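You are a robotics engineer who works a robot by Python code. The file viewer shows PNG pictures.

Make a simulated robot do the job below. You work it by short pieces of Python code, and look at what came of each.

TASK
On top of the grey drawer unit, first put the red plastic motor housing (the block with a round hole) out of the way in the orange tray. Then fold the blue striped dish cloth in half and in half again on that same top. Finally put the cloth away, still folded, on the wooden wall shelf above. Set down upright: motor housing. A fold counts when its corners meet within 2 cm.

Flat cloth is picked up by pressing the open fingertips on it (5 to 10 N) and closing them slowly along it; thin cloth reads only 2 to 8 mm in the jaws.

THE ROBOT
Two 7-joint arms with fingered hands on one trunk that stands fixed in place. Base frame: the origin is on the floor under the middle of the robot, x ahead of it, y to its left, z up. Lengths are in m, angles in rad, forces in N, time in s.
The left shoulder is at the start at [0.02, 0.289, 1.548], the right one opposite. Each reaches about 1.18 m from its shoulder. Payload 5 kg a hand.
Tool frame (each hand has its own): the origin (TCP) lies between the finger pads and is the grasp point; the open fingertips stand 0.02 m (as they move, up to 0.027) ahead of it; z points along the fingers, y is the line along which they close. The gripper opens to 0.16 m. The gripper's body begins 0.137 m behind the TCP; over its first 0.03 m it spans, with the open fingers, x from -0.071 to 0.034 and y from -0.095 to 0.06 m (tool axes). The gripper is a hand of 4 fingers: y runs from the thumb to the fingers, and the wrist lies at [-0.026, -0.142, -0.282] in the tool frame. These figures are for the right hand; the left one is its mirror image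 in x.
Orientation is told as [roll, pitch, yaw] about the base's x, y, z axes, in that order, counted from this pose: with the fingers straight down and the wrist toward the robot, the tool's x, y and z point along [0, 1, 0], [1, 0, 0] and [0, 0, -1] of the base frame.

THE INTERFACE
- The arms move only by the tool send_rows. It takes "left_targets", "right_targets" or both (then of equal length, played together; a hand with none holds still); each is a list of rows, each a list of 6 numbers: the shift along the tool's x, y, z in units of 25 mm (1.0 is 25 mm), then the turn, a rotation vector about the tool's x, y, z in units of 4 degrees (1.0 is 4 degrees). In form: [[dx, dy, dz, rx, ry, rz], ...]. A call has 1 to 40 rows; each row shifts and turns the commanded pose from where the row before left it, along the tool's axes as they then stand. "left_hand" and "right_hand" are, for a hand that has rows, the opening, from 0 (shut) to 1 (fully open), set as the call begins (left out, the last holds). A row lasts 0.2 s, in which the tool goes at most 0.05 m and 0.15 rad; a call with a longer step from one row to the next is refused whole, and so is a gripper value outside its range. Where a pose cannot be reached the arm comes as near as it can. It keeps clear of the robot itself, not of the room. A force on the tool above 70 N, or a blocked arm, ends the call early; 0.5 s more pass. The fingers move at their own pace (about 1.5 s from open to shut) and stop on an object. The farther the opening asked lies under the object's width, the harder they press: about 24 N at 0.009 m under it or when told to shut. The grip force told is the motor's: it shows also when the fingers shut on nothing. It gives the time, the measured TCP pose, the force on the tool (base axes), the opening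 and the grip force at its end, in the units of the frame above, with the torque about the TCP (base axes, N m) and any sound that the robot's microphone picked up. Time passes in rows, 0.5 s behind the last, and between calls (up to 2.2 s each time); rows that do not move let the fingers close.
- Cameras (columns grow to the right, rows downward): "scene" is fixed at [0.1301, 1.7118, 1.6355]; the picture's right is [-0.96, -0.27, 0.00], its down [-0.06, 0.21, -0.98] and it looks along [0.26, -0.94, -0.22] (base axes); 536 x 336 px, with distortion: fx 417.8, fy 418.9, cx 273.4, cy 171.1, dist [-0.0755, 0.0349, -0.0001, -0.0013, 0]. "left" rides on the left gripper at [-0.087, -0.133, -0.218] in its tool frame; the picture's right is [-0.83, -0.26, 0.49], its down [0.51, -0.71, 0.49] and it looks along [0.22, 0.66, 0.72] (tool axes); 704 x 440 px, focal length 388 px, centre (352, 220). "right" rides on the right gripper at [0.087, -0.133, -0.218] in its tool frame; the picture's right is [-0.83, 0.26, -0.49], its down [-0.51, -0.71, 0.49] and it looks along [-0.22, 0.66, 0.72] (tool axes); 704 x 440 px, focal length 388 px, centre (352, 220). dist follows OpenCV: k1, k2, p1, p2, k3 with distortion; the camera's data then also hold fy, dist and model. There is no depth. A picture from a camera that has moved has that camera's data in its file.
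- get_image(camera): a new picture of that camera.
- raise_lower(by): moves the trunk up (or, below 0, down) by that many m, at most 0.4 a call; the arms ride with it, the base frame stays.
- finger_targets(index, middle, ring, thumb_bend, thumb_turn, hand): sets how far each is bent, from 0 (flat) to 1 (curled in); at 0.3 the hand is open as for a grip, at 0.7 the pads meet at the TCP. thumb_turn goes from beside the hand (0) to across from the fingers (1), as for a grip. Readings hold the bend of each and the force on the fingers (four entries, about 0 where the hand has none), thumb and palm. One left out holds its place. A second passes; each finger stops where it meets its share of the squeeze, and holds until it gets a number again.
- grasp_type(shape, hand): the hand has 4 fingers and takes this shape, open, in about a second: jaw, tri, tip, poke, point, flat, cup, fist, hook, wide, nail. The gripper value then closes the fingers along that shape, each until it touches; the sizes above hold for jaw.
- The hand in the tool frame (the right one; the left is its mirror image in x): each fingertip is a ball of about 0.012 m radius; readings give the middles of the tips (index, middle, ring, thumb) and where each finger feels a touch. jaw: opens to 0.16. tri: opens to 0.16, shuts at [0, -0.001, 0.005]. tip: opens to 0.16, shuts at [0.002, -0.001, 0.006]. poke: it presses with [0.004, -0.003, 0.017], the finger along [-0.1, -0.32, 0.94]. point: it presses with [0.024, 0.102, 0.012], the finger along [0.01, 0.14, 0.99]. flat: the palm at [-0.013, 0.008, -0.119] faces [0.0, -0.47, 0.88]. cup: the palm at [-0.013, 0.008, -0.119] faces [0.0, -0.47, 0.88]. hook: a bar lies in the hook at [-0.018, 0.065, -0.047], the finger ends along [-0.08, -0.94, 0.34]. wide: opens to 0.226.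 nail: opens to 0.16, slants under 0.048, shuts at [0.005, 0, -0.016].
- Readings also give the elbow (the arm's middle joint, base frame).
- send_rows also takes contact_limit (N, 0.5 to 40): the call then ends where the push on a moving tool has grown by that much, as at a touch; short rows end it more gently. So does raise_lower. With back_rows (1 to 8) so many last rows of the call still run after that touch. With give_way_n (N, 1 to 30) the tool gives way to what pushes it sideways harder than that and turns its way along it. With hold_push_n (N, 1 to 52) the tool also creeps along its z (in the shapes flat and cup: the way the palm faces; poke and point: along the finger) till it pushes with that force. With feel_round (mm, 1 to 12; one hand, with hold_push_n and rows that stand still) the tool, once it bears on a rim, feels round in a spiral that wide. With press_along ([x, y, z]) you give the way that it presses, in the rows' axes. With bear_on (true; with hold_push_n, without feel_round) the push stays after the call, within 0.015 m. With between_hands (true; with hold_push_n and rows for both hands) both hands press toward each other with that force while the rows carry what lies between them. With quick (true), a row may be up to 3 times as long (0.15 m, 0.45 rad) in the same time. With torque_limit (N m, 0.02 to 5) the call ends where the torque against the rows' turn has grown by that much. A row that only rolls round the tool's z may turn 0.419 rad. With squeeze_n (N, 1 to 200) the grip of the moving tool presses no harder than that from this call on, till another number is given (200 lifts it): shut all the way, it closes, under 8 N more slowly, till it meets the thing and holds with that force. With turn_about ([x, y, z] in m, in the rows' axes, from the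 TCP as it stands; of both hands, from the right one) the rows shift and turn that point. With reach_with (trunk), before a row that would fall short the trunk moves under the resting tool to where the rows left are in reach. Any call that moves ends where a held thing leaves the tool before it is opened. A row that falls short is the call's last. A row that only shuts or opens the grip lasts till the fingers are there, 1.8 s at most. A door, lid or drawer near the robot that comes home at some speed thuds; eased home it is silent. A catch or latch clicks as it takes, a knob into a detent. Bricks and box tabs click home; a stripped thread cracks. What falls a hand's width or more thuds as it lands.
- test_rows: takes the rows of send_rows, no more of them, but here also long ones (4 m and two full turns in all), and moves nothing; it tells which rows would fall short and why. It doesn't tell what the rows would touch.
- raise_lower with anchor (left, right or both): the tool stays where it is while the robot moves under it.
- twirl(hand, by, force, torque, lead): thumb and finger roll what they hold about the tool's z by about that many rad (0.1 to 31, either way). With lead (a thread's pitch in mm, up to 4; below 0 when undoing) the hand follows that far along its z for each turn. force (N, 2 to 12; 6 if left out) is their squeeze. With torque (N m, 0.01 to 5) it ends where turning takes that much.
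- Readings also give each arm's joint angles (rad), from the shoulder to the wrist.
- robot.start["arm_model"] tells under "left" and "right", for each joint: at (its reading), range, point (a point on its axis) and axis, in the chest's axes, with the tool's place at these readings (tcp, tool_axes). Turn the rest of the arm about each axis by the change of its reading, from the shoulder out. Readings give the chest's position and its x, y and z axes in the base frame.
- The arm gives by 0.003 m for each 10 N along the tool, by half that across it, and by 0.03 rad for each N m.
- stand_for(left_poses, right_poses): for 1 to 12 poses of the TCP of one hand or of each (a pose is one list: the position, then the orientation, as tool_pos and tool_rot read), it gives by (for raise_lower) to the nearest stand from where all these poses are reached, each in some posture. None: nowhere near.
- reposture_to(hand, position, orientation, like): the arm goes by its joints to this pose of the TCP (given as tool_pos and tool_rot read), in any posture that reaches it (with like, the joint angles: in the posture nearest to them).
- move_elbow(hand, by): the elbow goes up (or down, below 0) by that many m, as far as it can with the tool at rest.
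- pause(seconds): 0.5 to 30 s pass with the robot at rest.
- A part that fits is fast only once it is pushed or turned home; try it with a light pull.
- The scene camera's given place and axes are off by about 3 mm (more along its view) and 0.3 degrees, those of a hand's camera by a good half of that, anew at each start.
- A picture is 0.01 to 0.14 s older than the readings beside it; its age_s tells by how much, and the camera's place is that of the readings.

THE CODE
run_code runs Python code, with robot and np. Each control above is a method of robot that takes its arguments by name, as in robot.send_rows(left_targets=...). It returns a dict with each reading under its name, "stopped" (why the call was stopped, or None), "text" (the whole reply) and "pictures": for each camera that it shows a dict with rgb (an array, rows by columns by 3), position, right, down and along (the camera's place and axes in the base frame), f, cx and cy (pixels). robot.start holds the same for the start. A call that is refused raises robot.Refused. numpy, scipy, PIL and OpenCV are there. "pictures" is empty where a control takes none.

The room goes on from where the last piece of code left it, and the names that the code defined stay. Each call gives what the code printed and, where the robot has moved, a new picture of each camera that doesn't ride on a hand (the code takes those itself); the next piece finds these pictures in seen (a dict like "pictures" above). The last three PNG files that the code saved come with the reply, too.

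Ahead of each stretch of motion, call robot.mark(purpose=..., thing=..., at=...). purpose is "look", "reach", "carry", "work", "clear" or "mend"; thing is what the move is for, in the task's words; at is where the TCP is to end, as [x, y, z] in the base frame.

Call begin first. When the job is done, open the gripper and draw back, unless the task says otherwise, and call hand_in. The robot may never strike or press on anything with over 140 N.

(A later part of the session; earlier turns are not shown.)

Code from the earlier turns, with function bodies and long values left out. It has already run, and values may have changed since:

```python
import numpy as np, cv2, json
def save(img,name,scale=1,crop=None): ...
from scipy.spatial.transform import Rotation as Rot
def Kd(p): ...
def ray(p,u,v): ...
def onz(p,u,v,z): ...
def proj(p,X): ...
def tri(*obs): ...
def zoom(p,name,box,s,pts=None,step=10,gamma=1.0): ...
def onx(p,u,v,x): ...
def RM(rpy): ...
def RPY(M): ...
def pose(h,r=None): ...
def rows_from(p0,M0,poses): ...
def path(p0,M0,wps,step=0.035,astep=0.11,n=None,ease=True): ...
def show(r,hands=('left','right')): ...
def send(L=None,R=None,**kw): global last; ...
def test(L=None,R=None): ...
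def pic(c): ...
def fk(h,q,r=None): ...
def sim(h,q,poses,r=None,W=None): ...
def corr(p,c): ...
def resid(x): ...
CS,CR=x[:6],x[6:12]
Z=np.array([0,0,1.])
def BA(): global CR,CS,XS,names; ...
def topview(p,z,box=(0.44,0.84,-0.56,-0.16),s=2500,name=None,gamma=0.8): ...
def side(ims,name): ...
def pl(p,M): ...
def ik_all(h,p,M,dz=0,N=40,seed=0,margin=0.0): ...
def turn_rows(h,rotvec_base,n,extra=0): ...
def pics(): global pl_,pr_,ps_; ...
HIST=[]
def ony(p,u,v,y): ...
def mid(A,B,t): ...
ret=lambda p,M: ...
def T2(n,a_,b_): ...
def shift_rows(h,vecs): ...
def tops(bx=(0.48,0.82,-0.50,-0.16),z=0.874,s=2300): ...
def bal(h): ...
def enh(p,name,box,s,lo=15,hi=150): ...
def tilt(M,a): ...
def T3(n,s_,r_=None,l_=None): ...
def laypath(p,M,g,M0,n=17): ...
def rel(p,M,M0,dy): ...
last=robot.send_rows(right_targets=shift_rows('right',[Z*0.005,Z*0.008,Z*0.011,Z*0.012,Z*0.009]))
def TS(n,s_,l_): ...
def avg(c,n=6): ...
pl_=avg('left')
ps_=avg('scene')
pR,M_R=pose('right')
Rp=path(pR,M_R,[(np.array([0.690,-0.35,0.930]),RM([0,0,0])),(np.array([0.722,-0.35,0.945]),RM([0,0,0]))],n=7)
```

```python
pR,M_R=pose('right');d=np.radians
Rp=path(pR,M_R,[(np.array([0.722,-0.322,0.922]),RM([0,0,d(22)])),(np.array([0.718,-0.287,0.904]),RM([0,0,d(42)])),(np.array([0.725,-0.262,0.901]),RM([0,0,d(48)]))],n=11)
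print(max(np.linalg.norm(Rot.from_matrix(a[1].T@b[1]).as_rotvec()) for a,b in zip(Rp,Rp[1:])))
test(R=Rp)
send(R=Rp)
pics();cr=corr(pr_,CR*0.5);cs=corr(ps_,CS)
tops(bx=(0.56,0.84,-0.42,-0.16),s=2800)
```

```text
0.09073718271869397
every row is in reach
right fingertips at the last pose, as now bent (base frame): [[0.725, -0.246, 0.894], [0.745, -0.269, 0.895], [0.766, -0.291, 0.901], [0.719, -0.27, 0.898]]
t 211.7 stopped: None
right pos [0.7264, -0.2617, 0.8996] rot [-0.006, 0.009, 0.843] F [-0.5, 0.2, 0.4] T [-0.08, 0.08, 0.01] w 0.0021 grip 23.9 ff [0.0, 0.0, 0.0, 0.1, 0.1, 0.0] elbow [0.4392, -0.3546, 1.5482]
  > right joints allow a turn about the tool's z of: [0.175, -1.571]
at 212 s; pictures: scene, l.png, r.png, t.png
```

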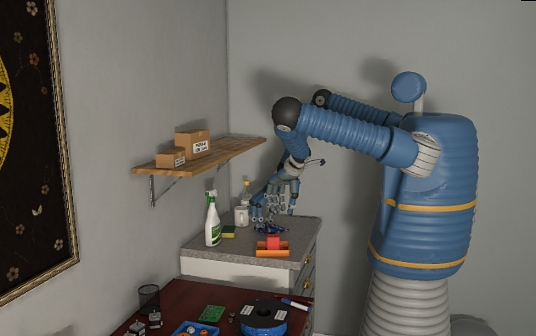

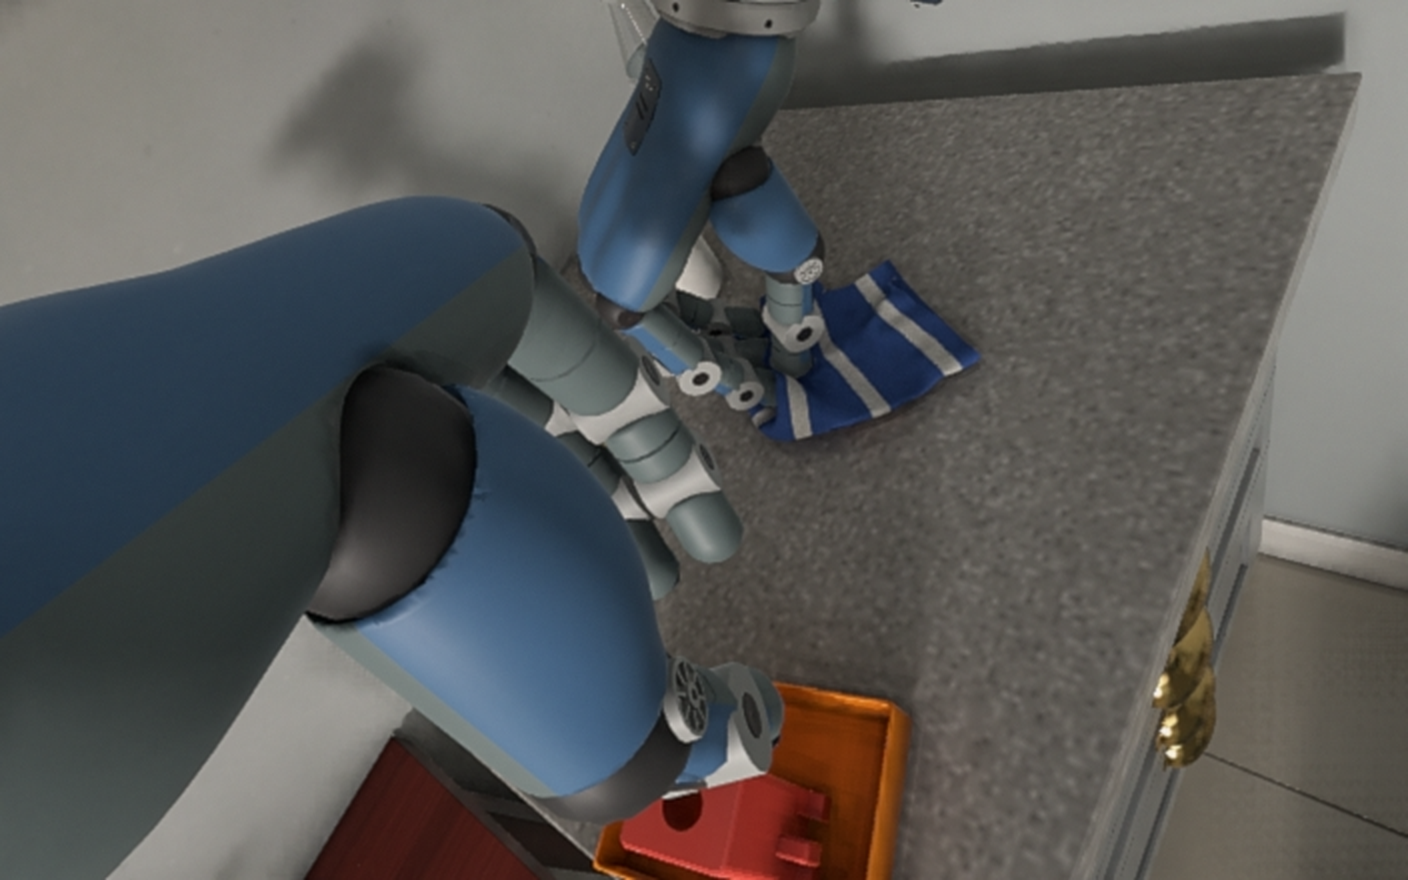

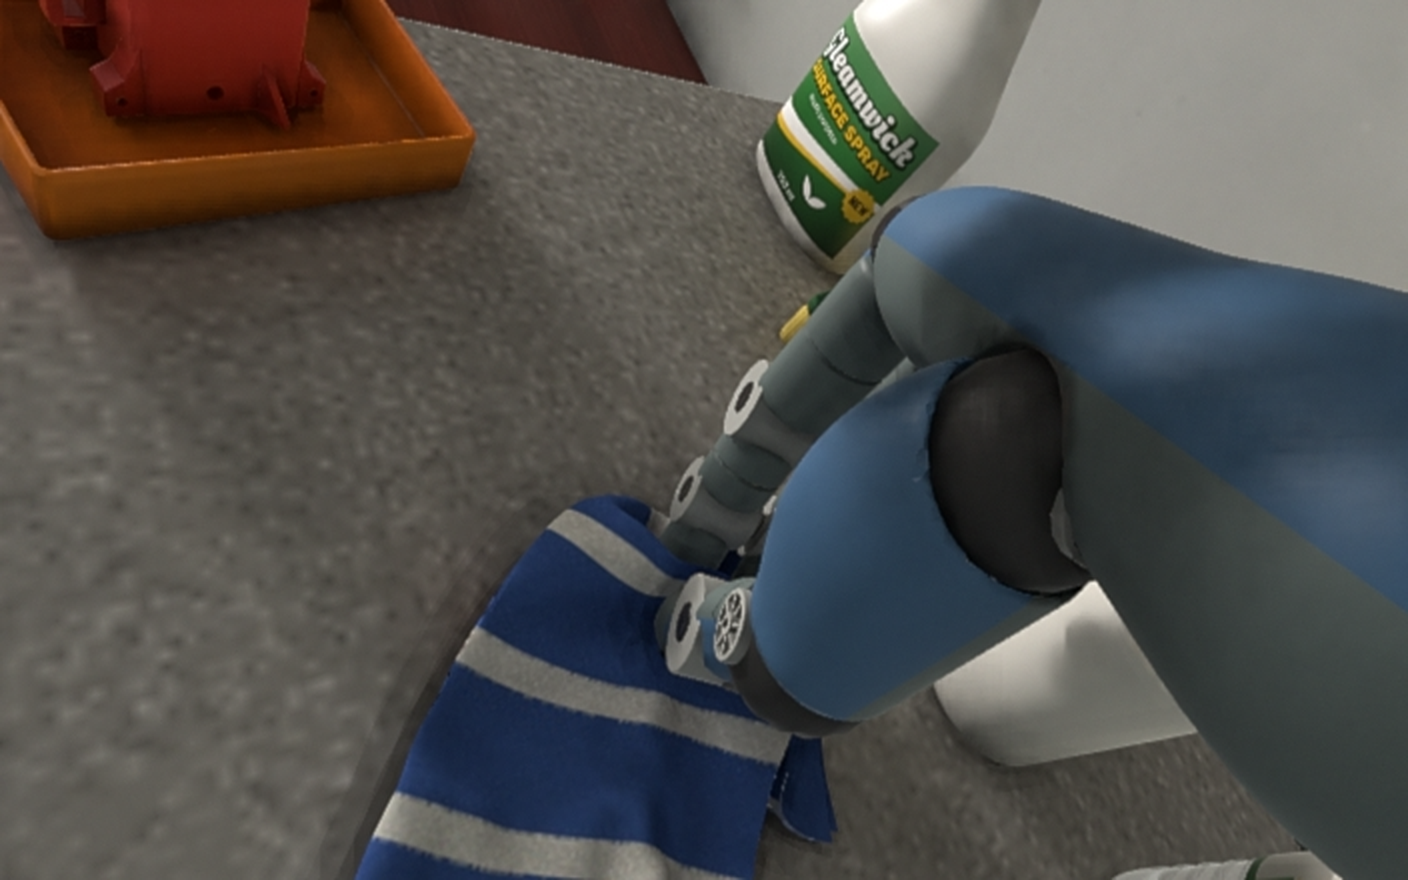

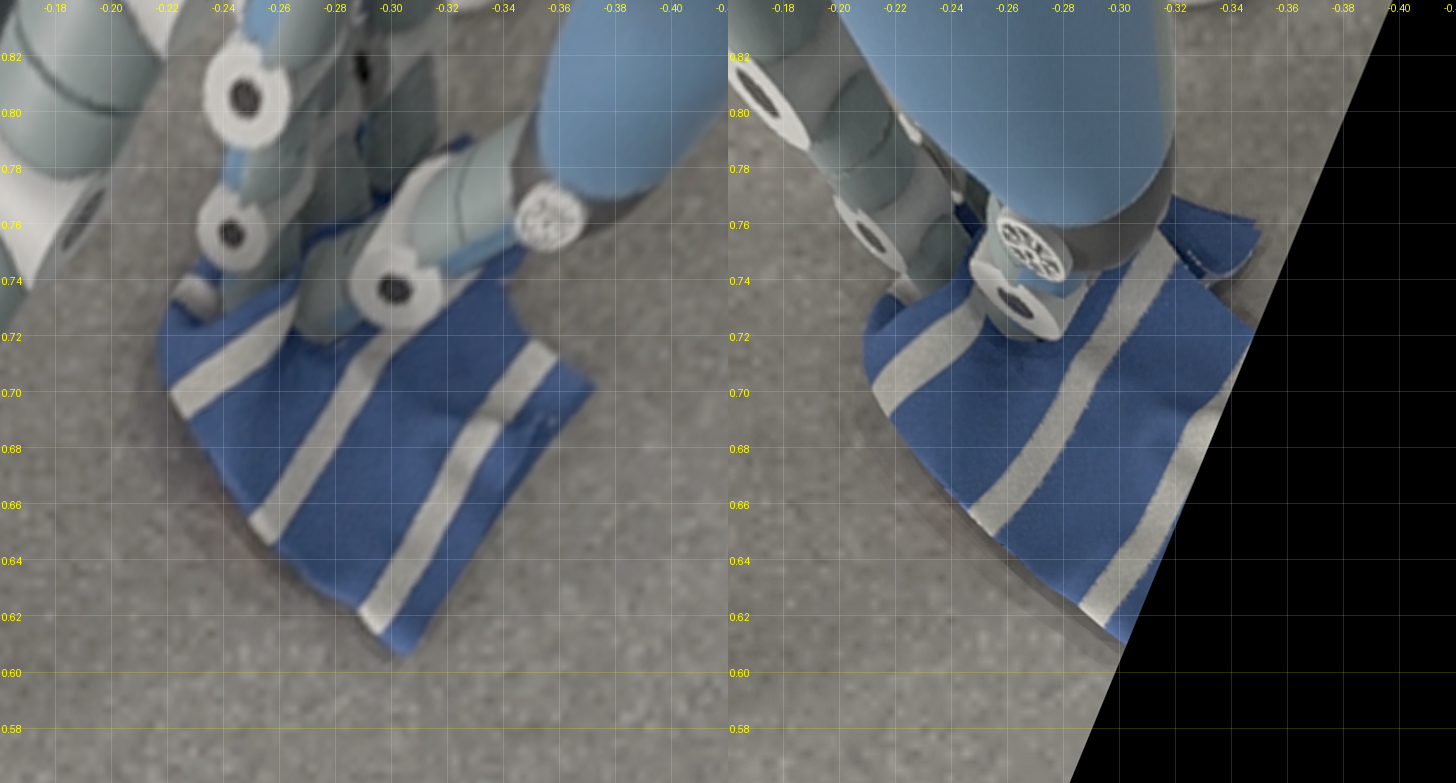

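```python
pR,M_R=pose('right')
M3=RM([0,0,d(54)]);M3=Rot.from_rotvec(-0.003*M3[:,0]).as_matrix()@M3
g3=np.array([0.6815,-0.300,0.893])
P=[(pR,M_R),(pR+Z*0.002,M_R)]
Rp=P+path(P[-1][0],M_R,[(pR+Z*0.04,M_R),(np.array([0.705,-0.282,0.955]),RM([0,0,d(51)])),(g3+Z*0.05,M3)],n=9)
robot.mark(purpose='mend',thing='blue striped dish cloth',at=[float(x) for x in g3])
send(R=Rp,right_hand=0.31)
pics();cr=corr(pr_,CR*0.5);cs=corr(ps_,CS)
tops(bx=(0.56,0.84,-0.42,-0.16),s=2800);print(last['right_fingertips'])
```

```text
t 215.4 stopped: None
right pos [0.6796, -0.2994, 0.9427] rot [0.005, -0.013, 0.938] F [0.8, 0.1, -0.2] T [-0.01, 0.02, -0.02] w 0.0506 grip 0.1 ff [0.1, 0.0, 0.0, 0.1, 0.0, 0.0] elbow [0.4135, -0.3843, 1.5934]
  > right joints allow a turn about the tool's z of: [1.571, -2.793]
[[0.0095, 0.0377, 0.0057], [-0.0183, 0.0372, 0.0065], [-0.0491, 0.038, 0.0001], [-0.0003, -0.0392, 0.0032]]
at 215 s; pictures: scene, l.png, r.png, t.png
```

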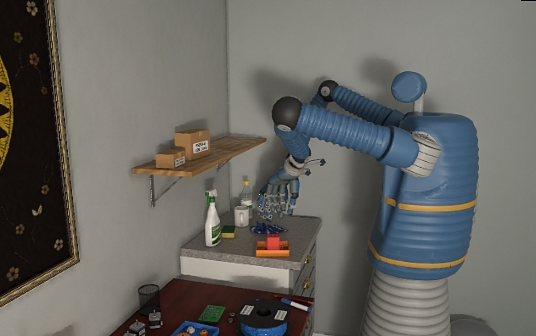

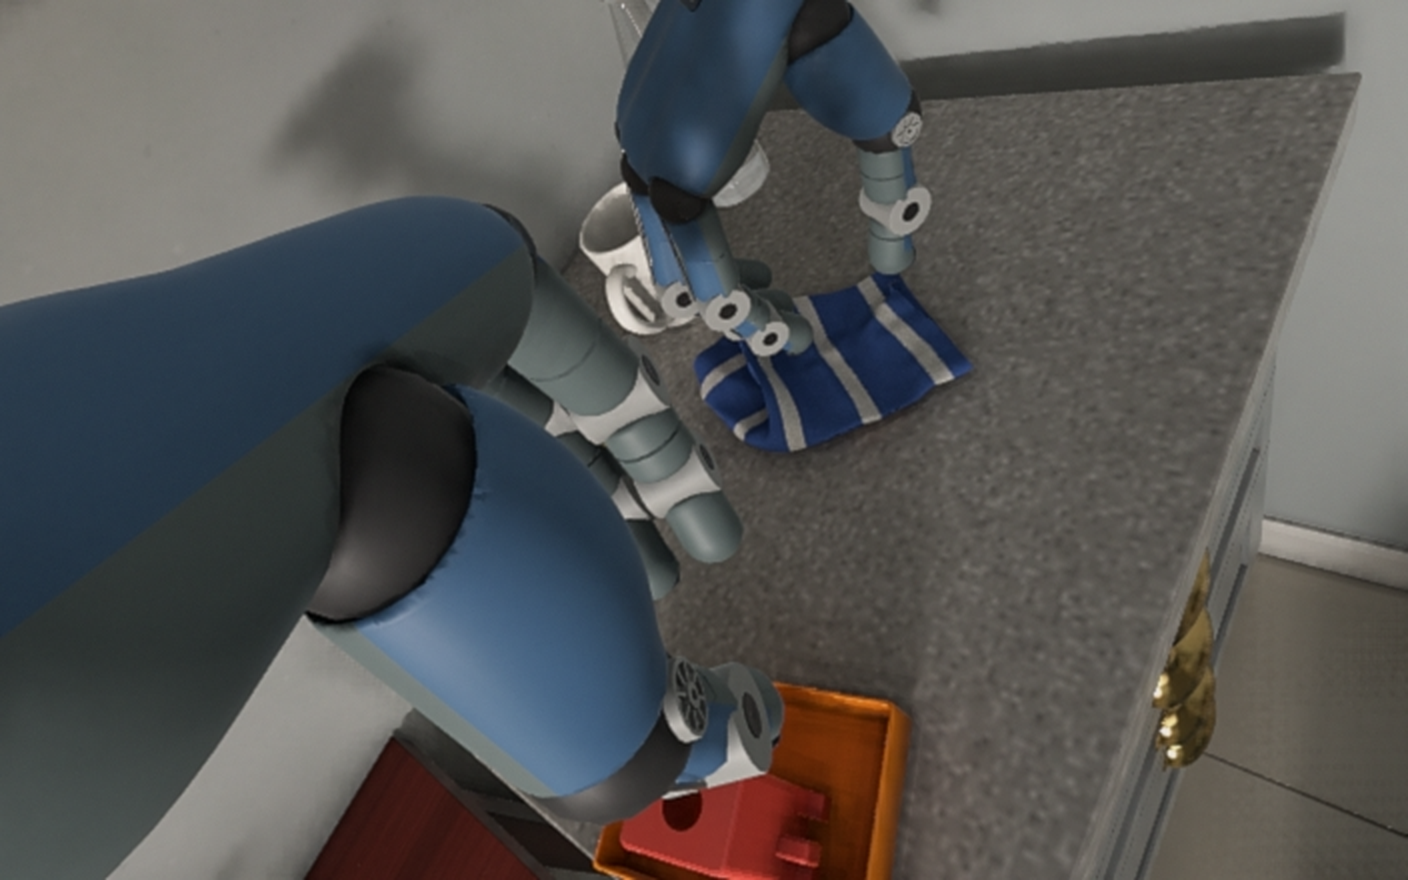

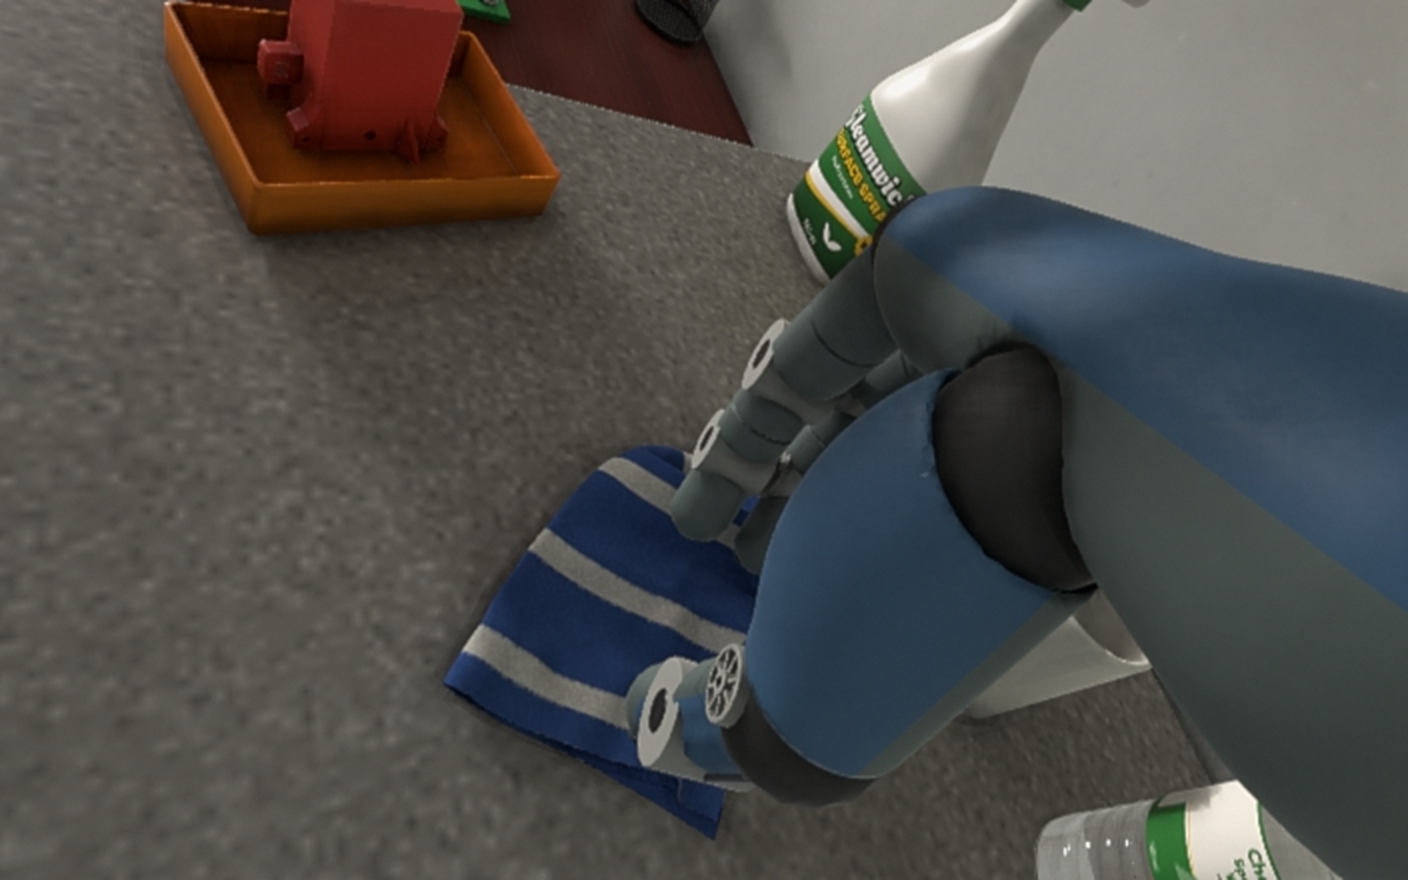

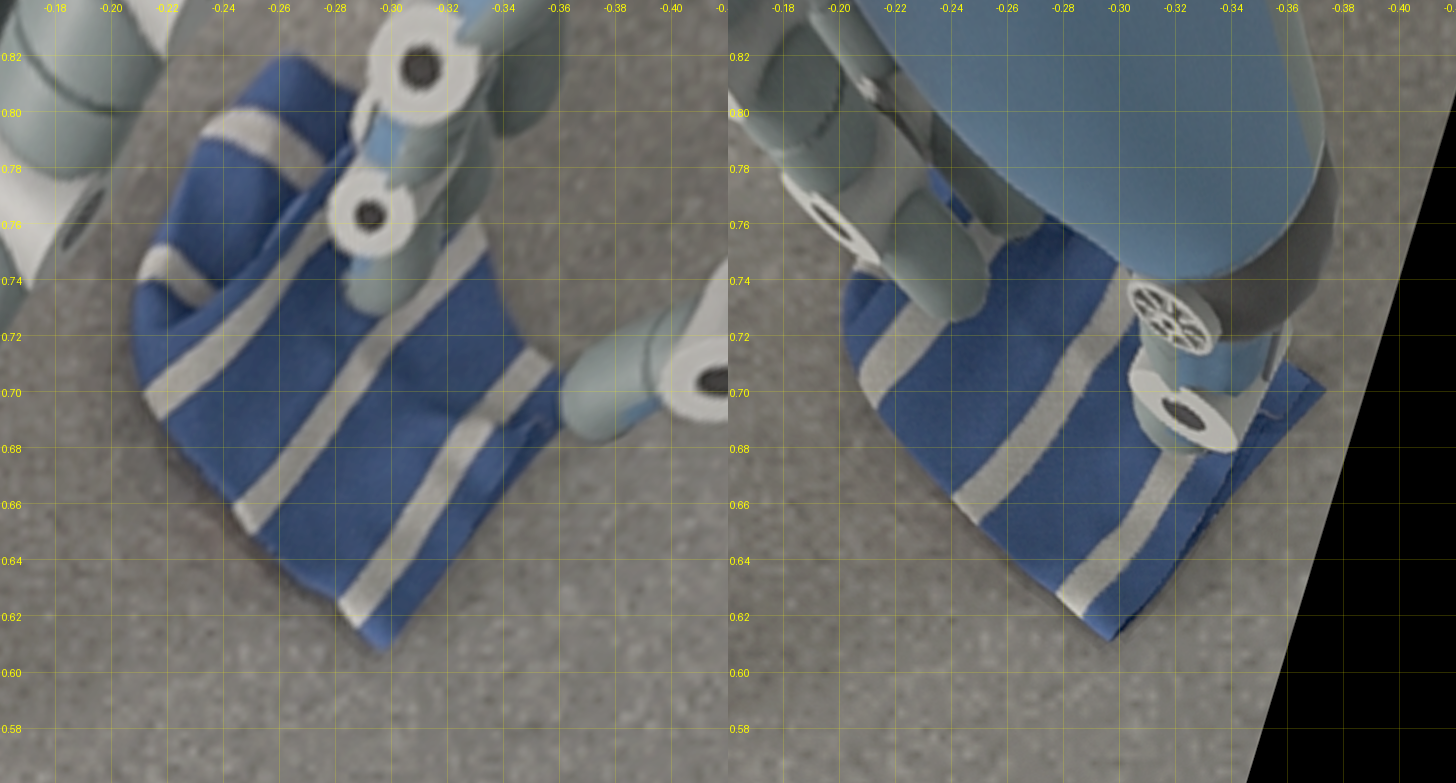

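```python
pr_=avg('right');pl_=avg('left');cr=corr(pr_,CR*0.5)
zoom(pr_,'z2.png',(260,340,390,430),10,gamma=0.5)
zoom(pl_,'z1.png',(410,120,500,200),12,gamma=0.5)
o=HIST[-3];zoom(o[1],'z3.png',(280,350,370,440),10,gamma=0.5)
```

```text
at 215 s; pictures: z2.png, z1.png, z3.png
```

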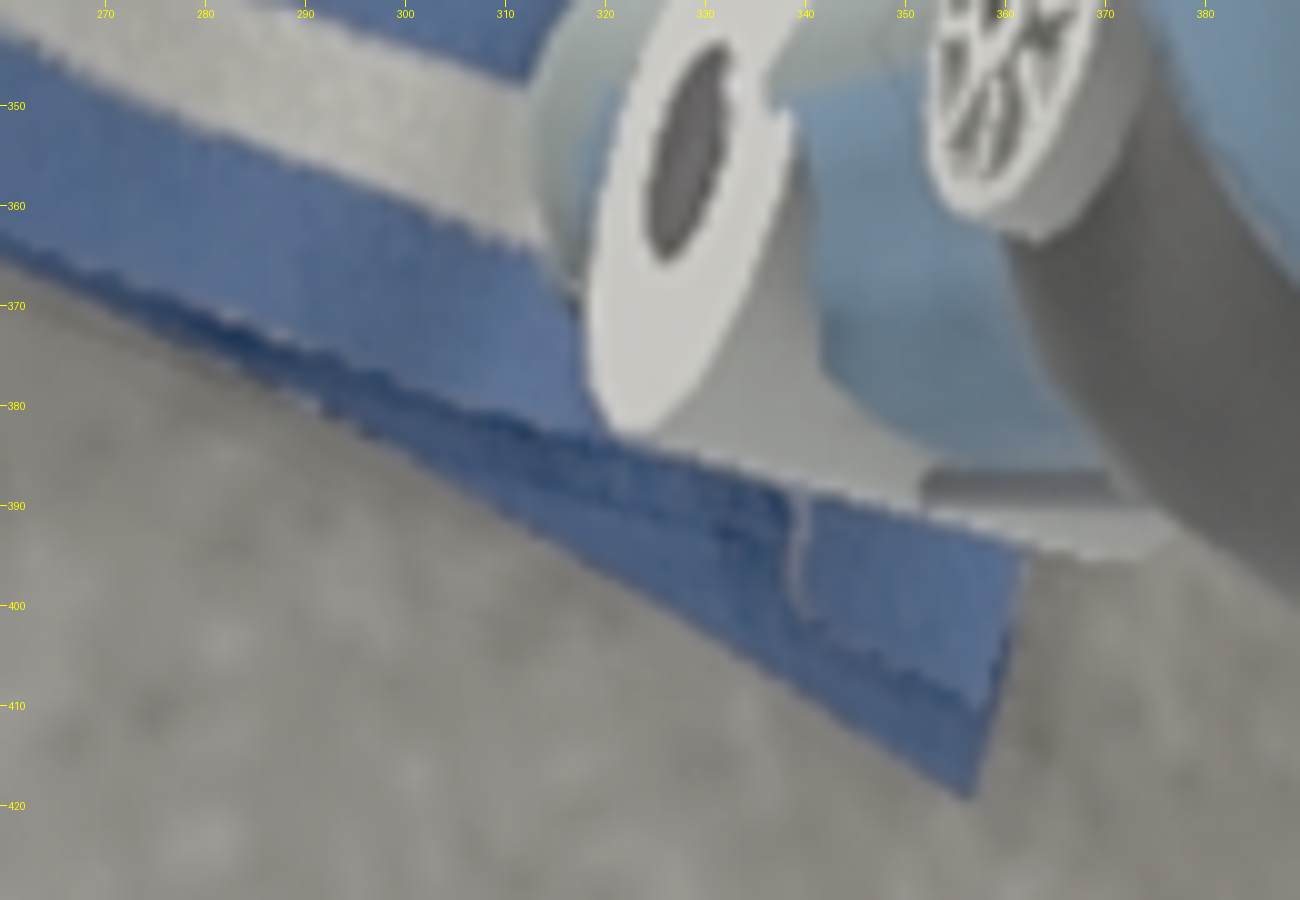

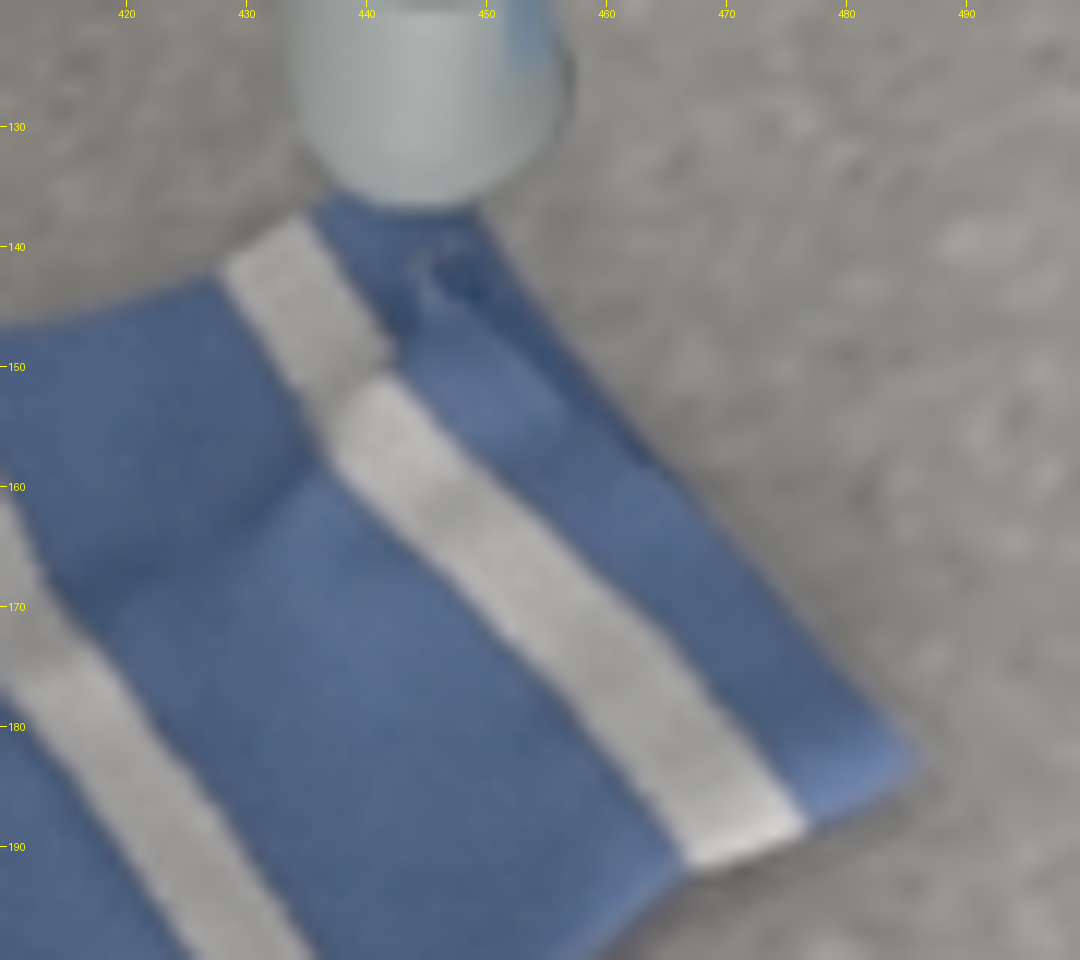

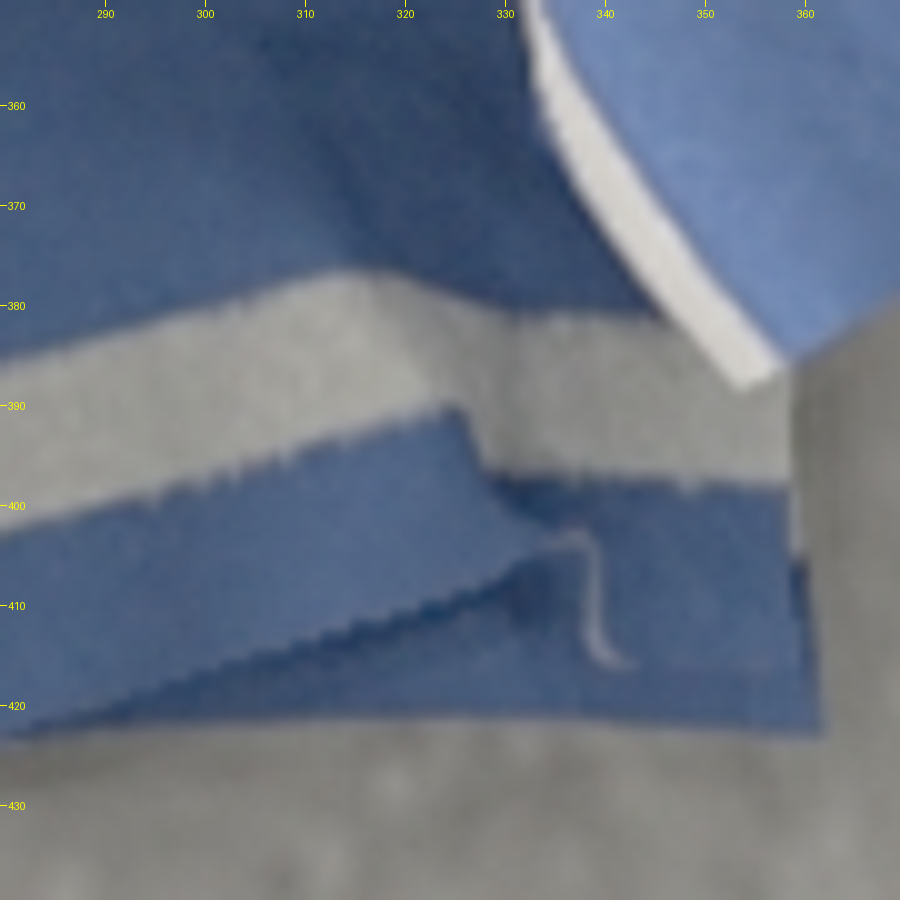

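```python
pR,M_R=pose('right')
M3=RM([0,0,d(50.5)]);M3=Rot.from_rotvec(-0.003*M3[:,0]).as_matrix()@M3
g3=np.array([0.690,-0.293,0.897])
robot.mark(purpose='reach',thing='blue striped dish cloth',at=[0.69,-0.293,0.891])
send(R=path(pR,M_R,[(g3+Z*0.018,M3),(g3,M3)],n=5),right_hand=0.35)
last=robot.send_rows(right_targets=[[0]*6]*4,hold_push_n=8);show(last,['right'])
print(bal('right'),last['right_fingertips'])
pics()
```

```text
t 217.0 stopped: None
right pos [0.6916, -0.2943, 0.8966] rot [-0.006, -0.002, 0.879] F [0.0, 1.0, -0.1] T [0.0, -0.04, 0.0] w 0.0563 grip 0.0 ff [0.1, 0.0, 0.0, 0.0, 0.0, 0.0] elbow [0.4276, -0.3895, 1.5571]
  > right joints allow a turn about the tool's z of: [1.396, -2.967]
t 218.4 stopped: None
right pos [0.6914, -0.2953, 0.8921] rot [-0.007, 0.0, 0.878] F [-2.0, -0.3, 10.5] T [-0.17, 0.17, 0.04] w 0.0547 grip 0.2 ff [0.0, 0.0, 0.0, 0.0, 0.1, 0.0] elbow [0.4286, -0.3886, 1.5511]
  > right joints allow a turn about the tool's z of: [1.396, -2.967]
(7.7, 2.8) [[0.0104, 0.0403, 0.007], [-0.0195, 0.0402, 0.0065], [-0.0491, 0.041, 0.001], [-0.0003, -0.0418, 0.0056]]
at 219 s; pictures: scene, l.png, r.png
```

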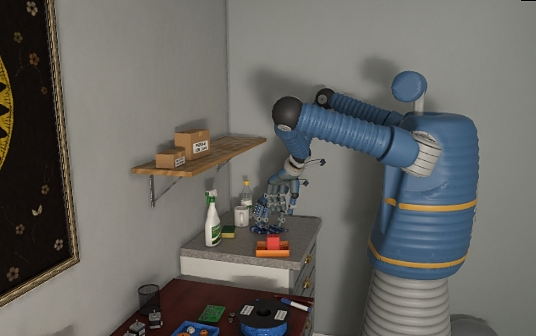

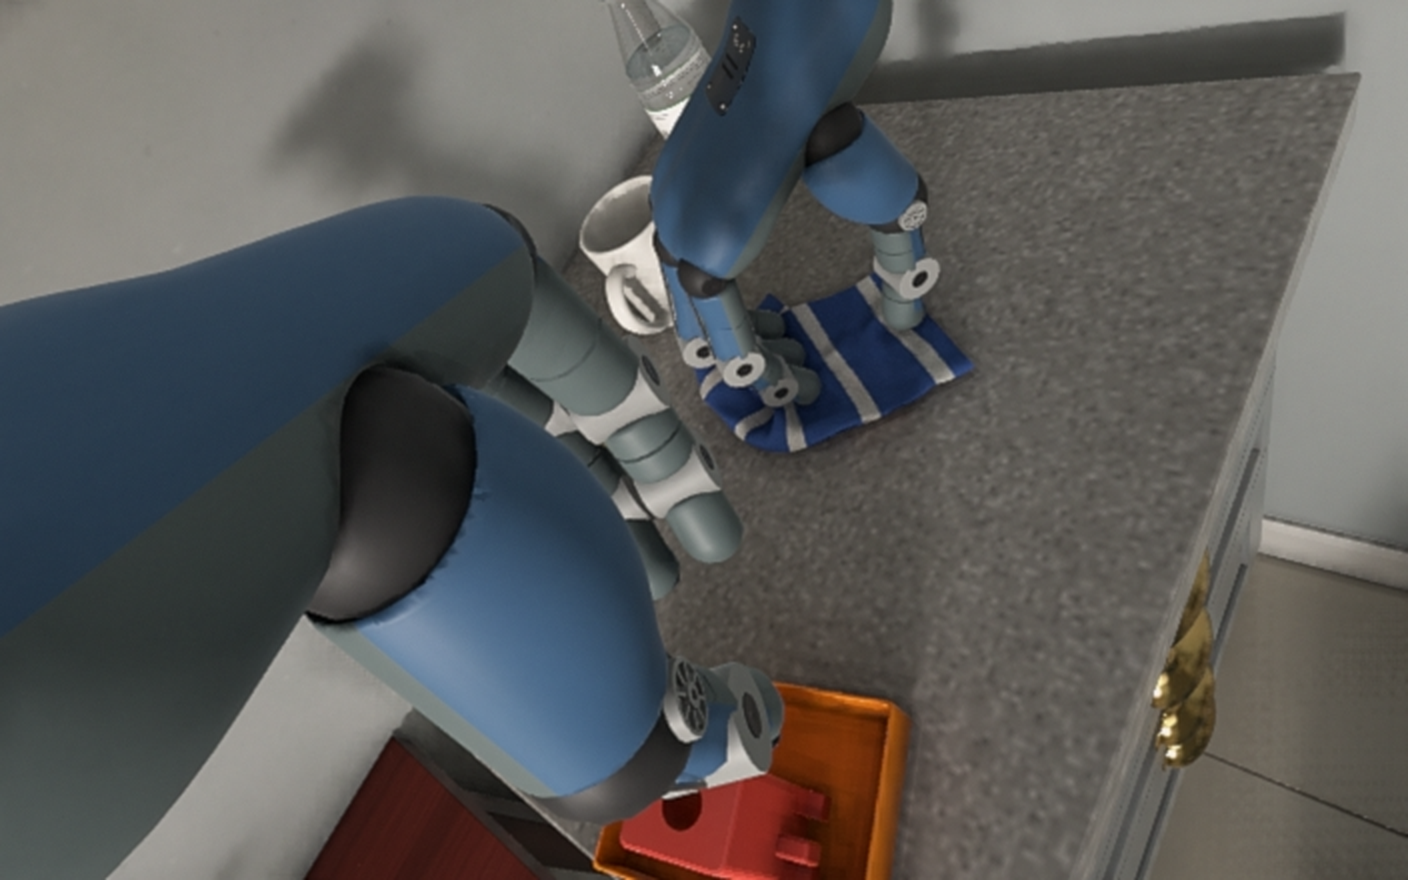

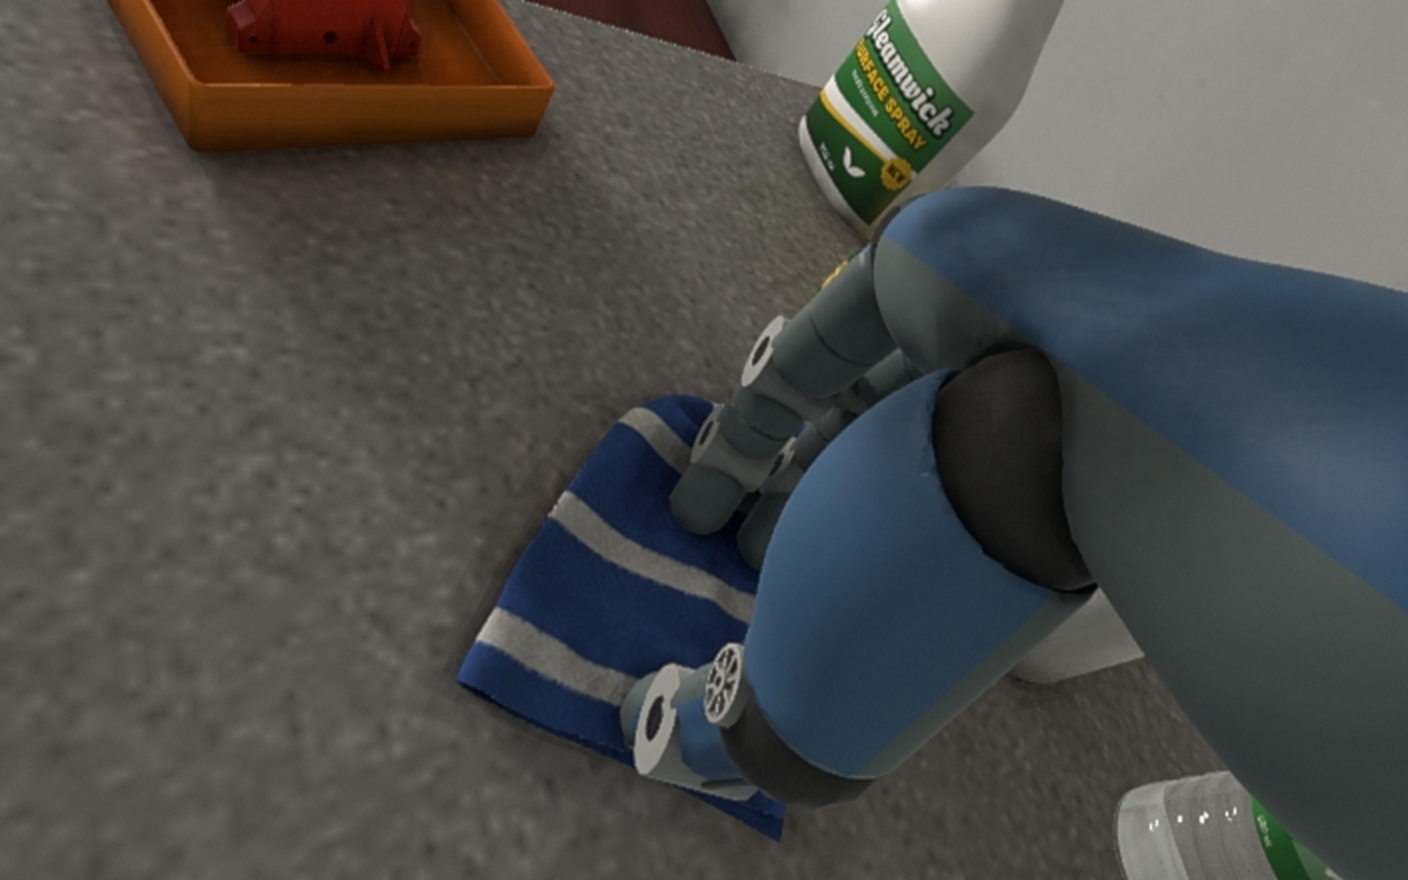

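```python
robot.mark(purpose='work',thing='blue striped dish cloth',at=[0.691,-0.295,0.891])
last=robot.send_rows(right_targets=[[0]*6]*4,right_hand=0.21,hold_push_n=8);show(last,['right'])
print(bal('right'),last['right_fingertips'])
pics()
zoom(pl_,'z1.png',(330,110,510,240),7,gamma=0.6)
```

```text
t 220.2 stopped: None
right pos [0.6914, -0.2938, 0.8897] rot [-0.007, -0.009, 0.879] F [0.4, 0.6, 9.2] T [-0.04, -0.06, 0.02] w 0.0271 grip 2.9 ff [0.0, 0.1, 0.0, 0.1, 0.0, 0.0] elbow [0.4319, -0.3921, 1.5508]
  > right joints allow a turn about the tool's z of: [1.396, -2.967]
(5.4, 3.8) [[0.0098, 0.0219, 0.0048], [-0.0193, 0.024, 0.0048], [-0.0484, 0.0217, -0.0004], [0.0007, -0.0177, 0.0027]]
at 220 s; pictures: scene, l.png, r.png, z1.png
```

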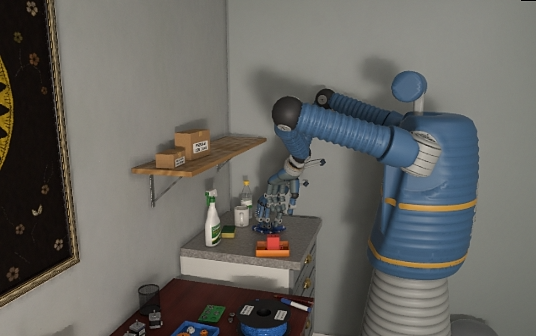

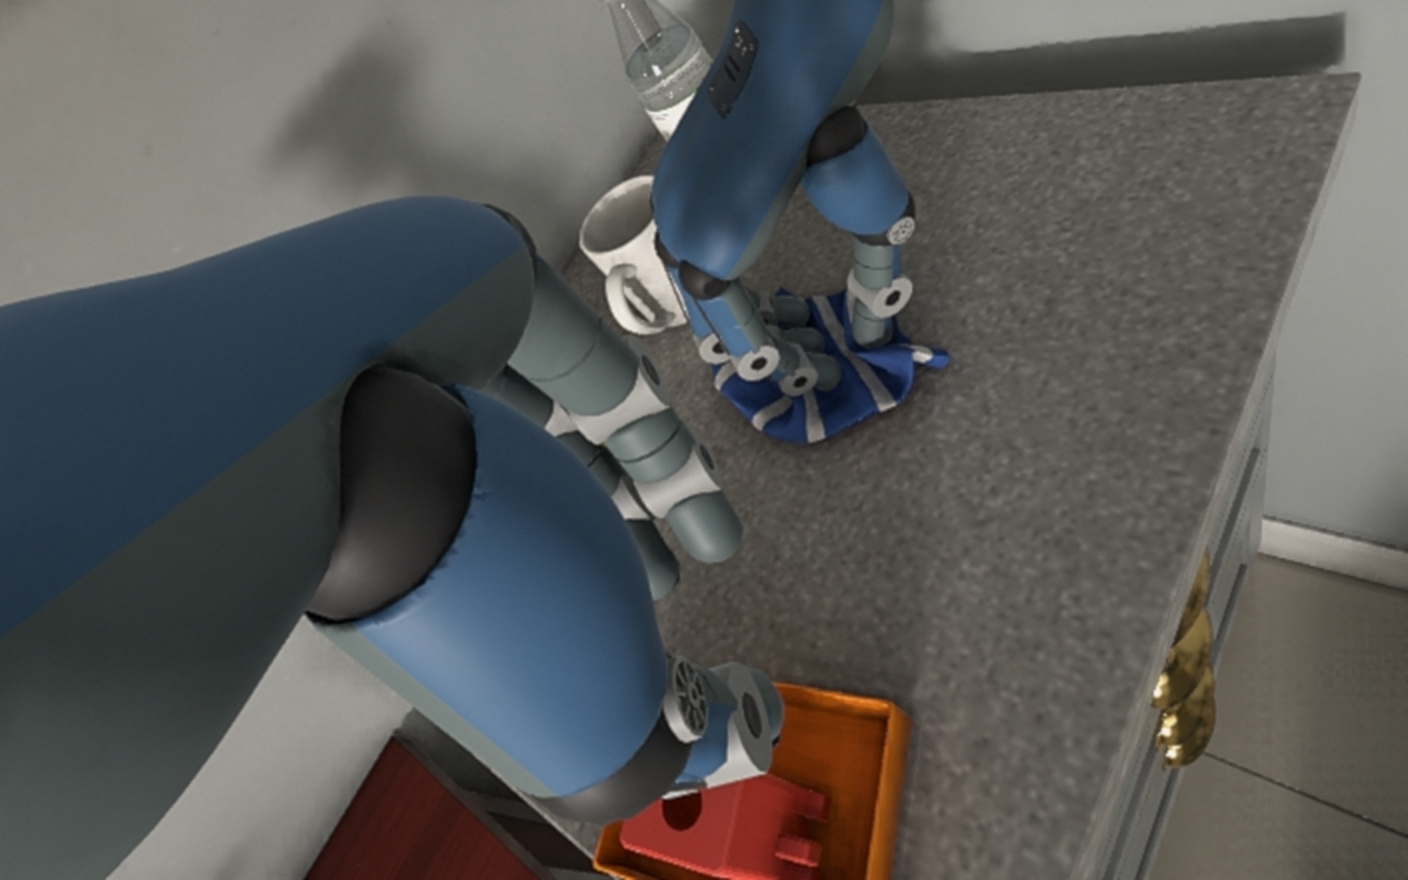

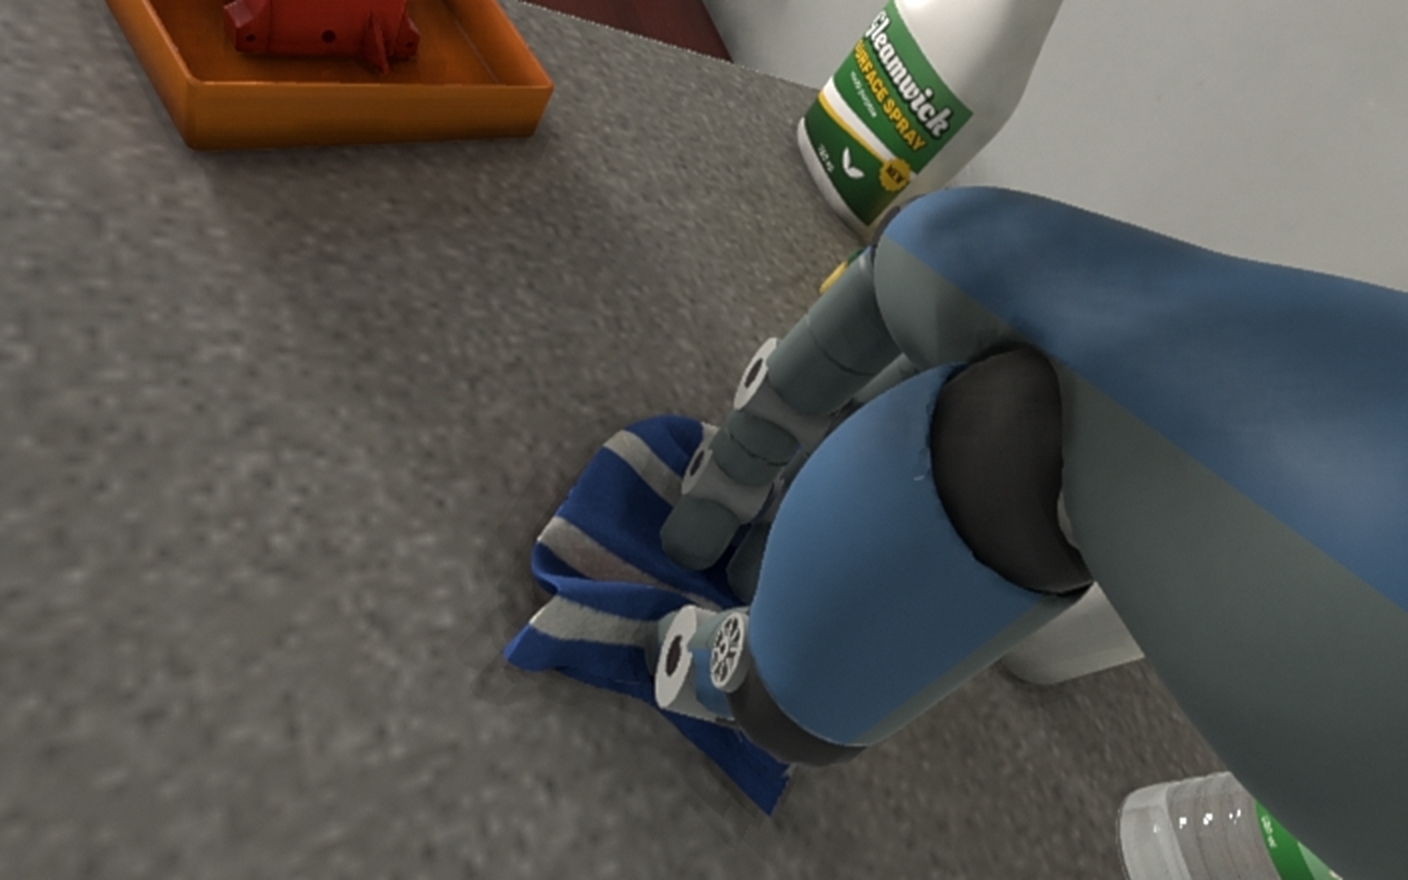

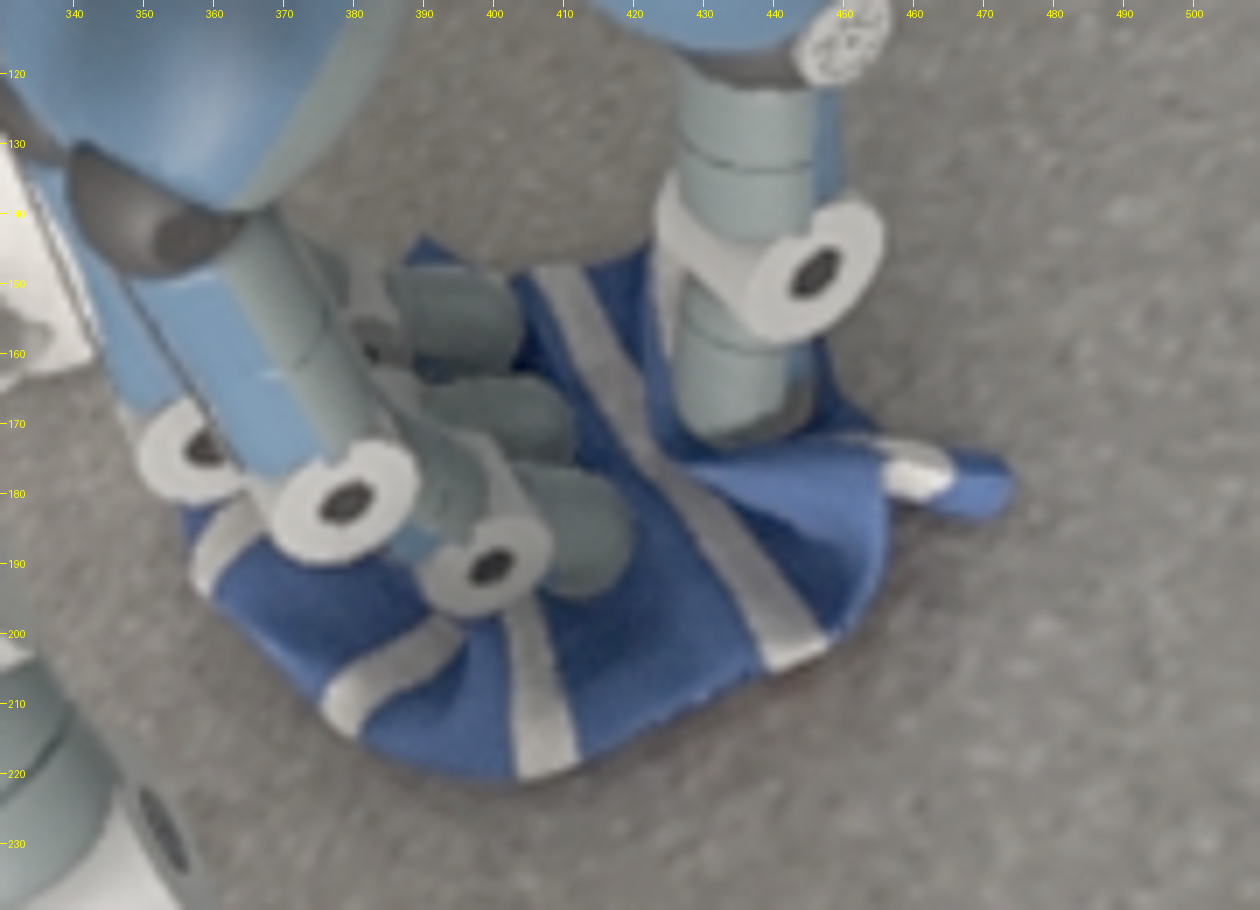

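```python
pr_=avg('right');pl_=avg('left');cr=corr(pr_,CR*0.5)
zoom(pr_,'z2.png',(245,240,405,415),6,gamma=0.5)
zoom(pl_,'z1.png',(385,130,485,215),12,gamma=0.5)
T2('s4 fold',(274,265),(443,204));T2('s5 fold',(272,308),(460,179));T2('corner',(253,328),(474,179));T2('s3 fold',(309,219),(408,220))
```

```text
s4 fold [ 0.6484 -0.2563  0.8756] [0.001, 0.001]
s5 fold [ 0.6338 -0.2883  0.889 ] [0.0001, 0.0001]
corner [ 0.6214 -0.296   0.8816] [0.001, 0.001]
s3 fold [ 0.686  -0.2232  0.8756] [0.0021, 0.0021]
at 220 s; pictures: z2.png, z1.png
```

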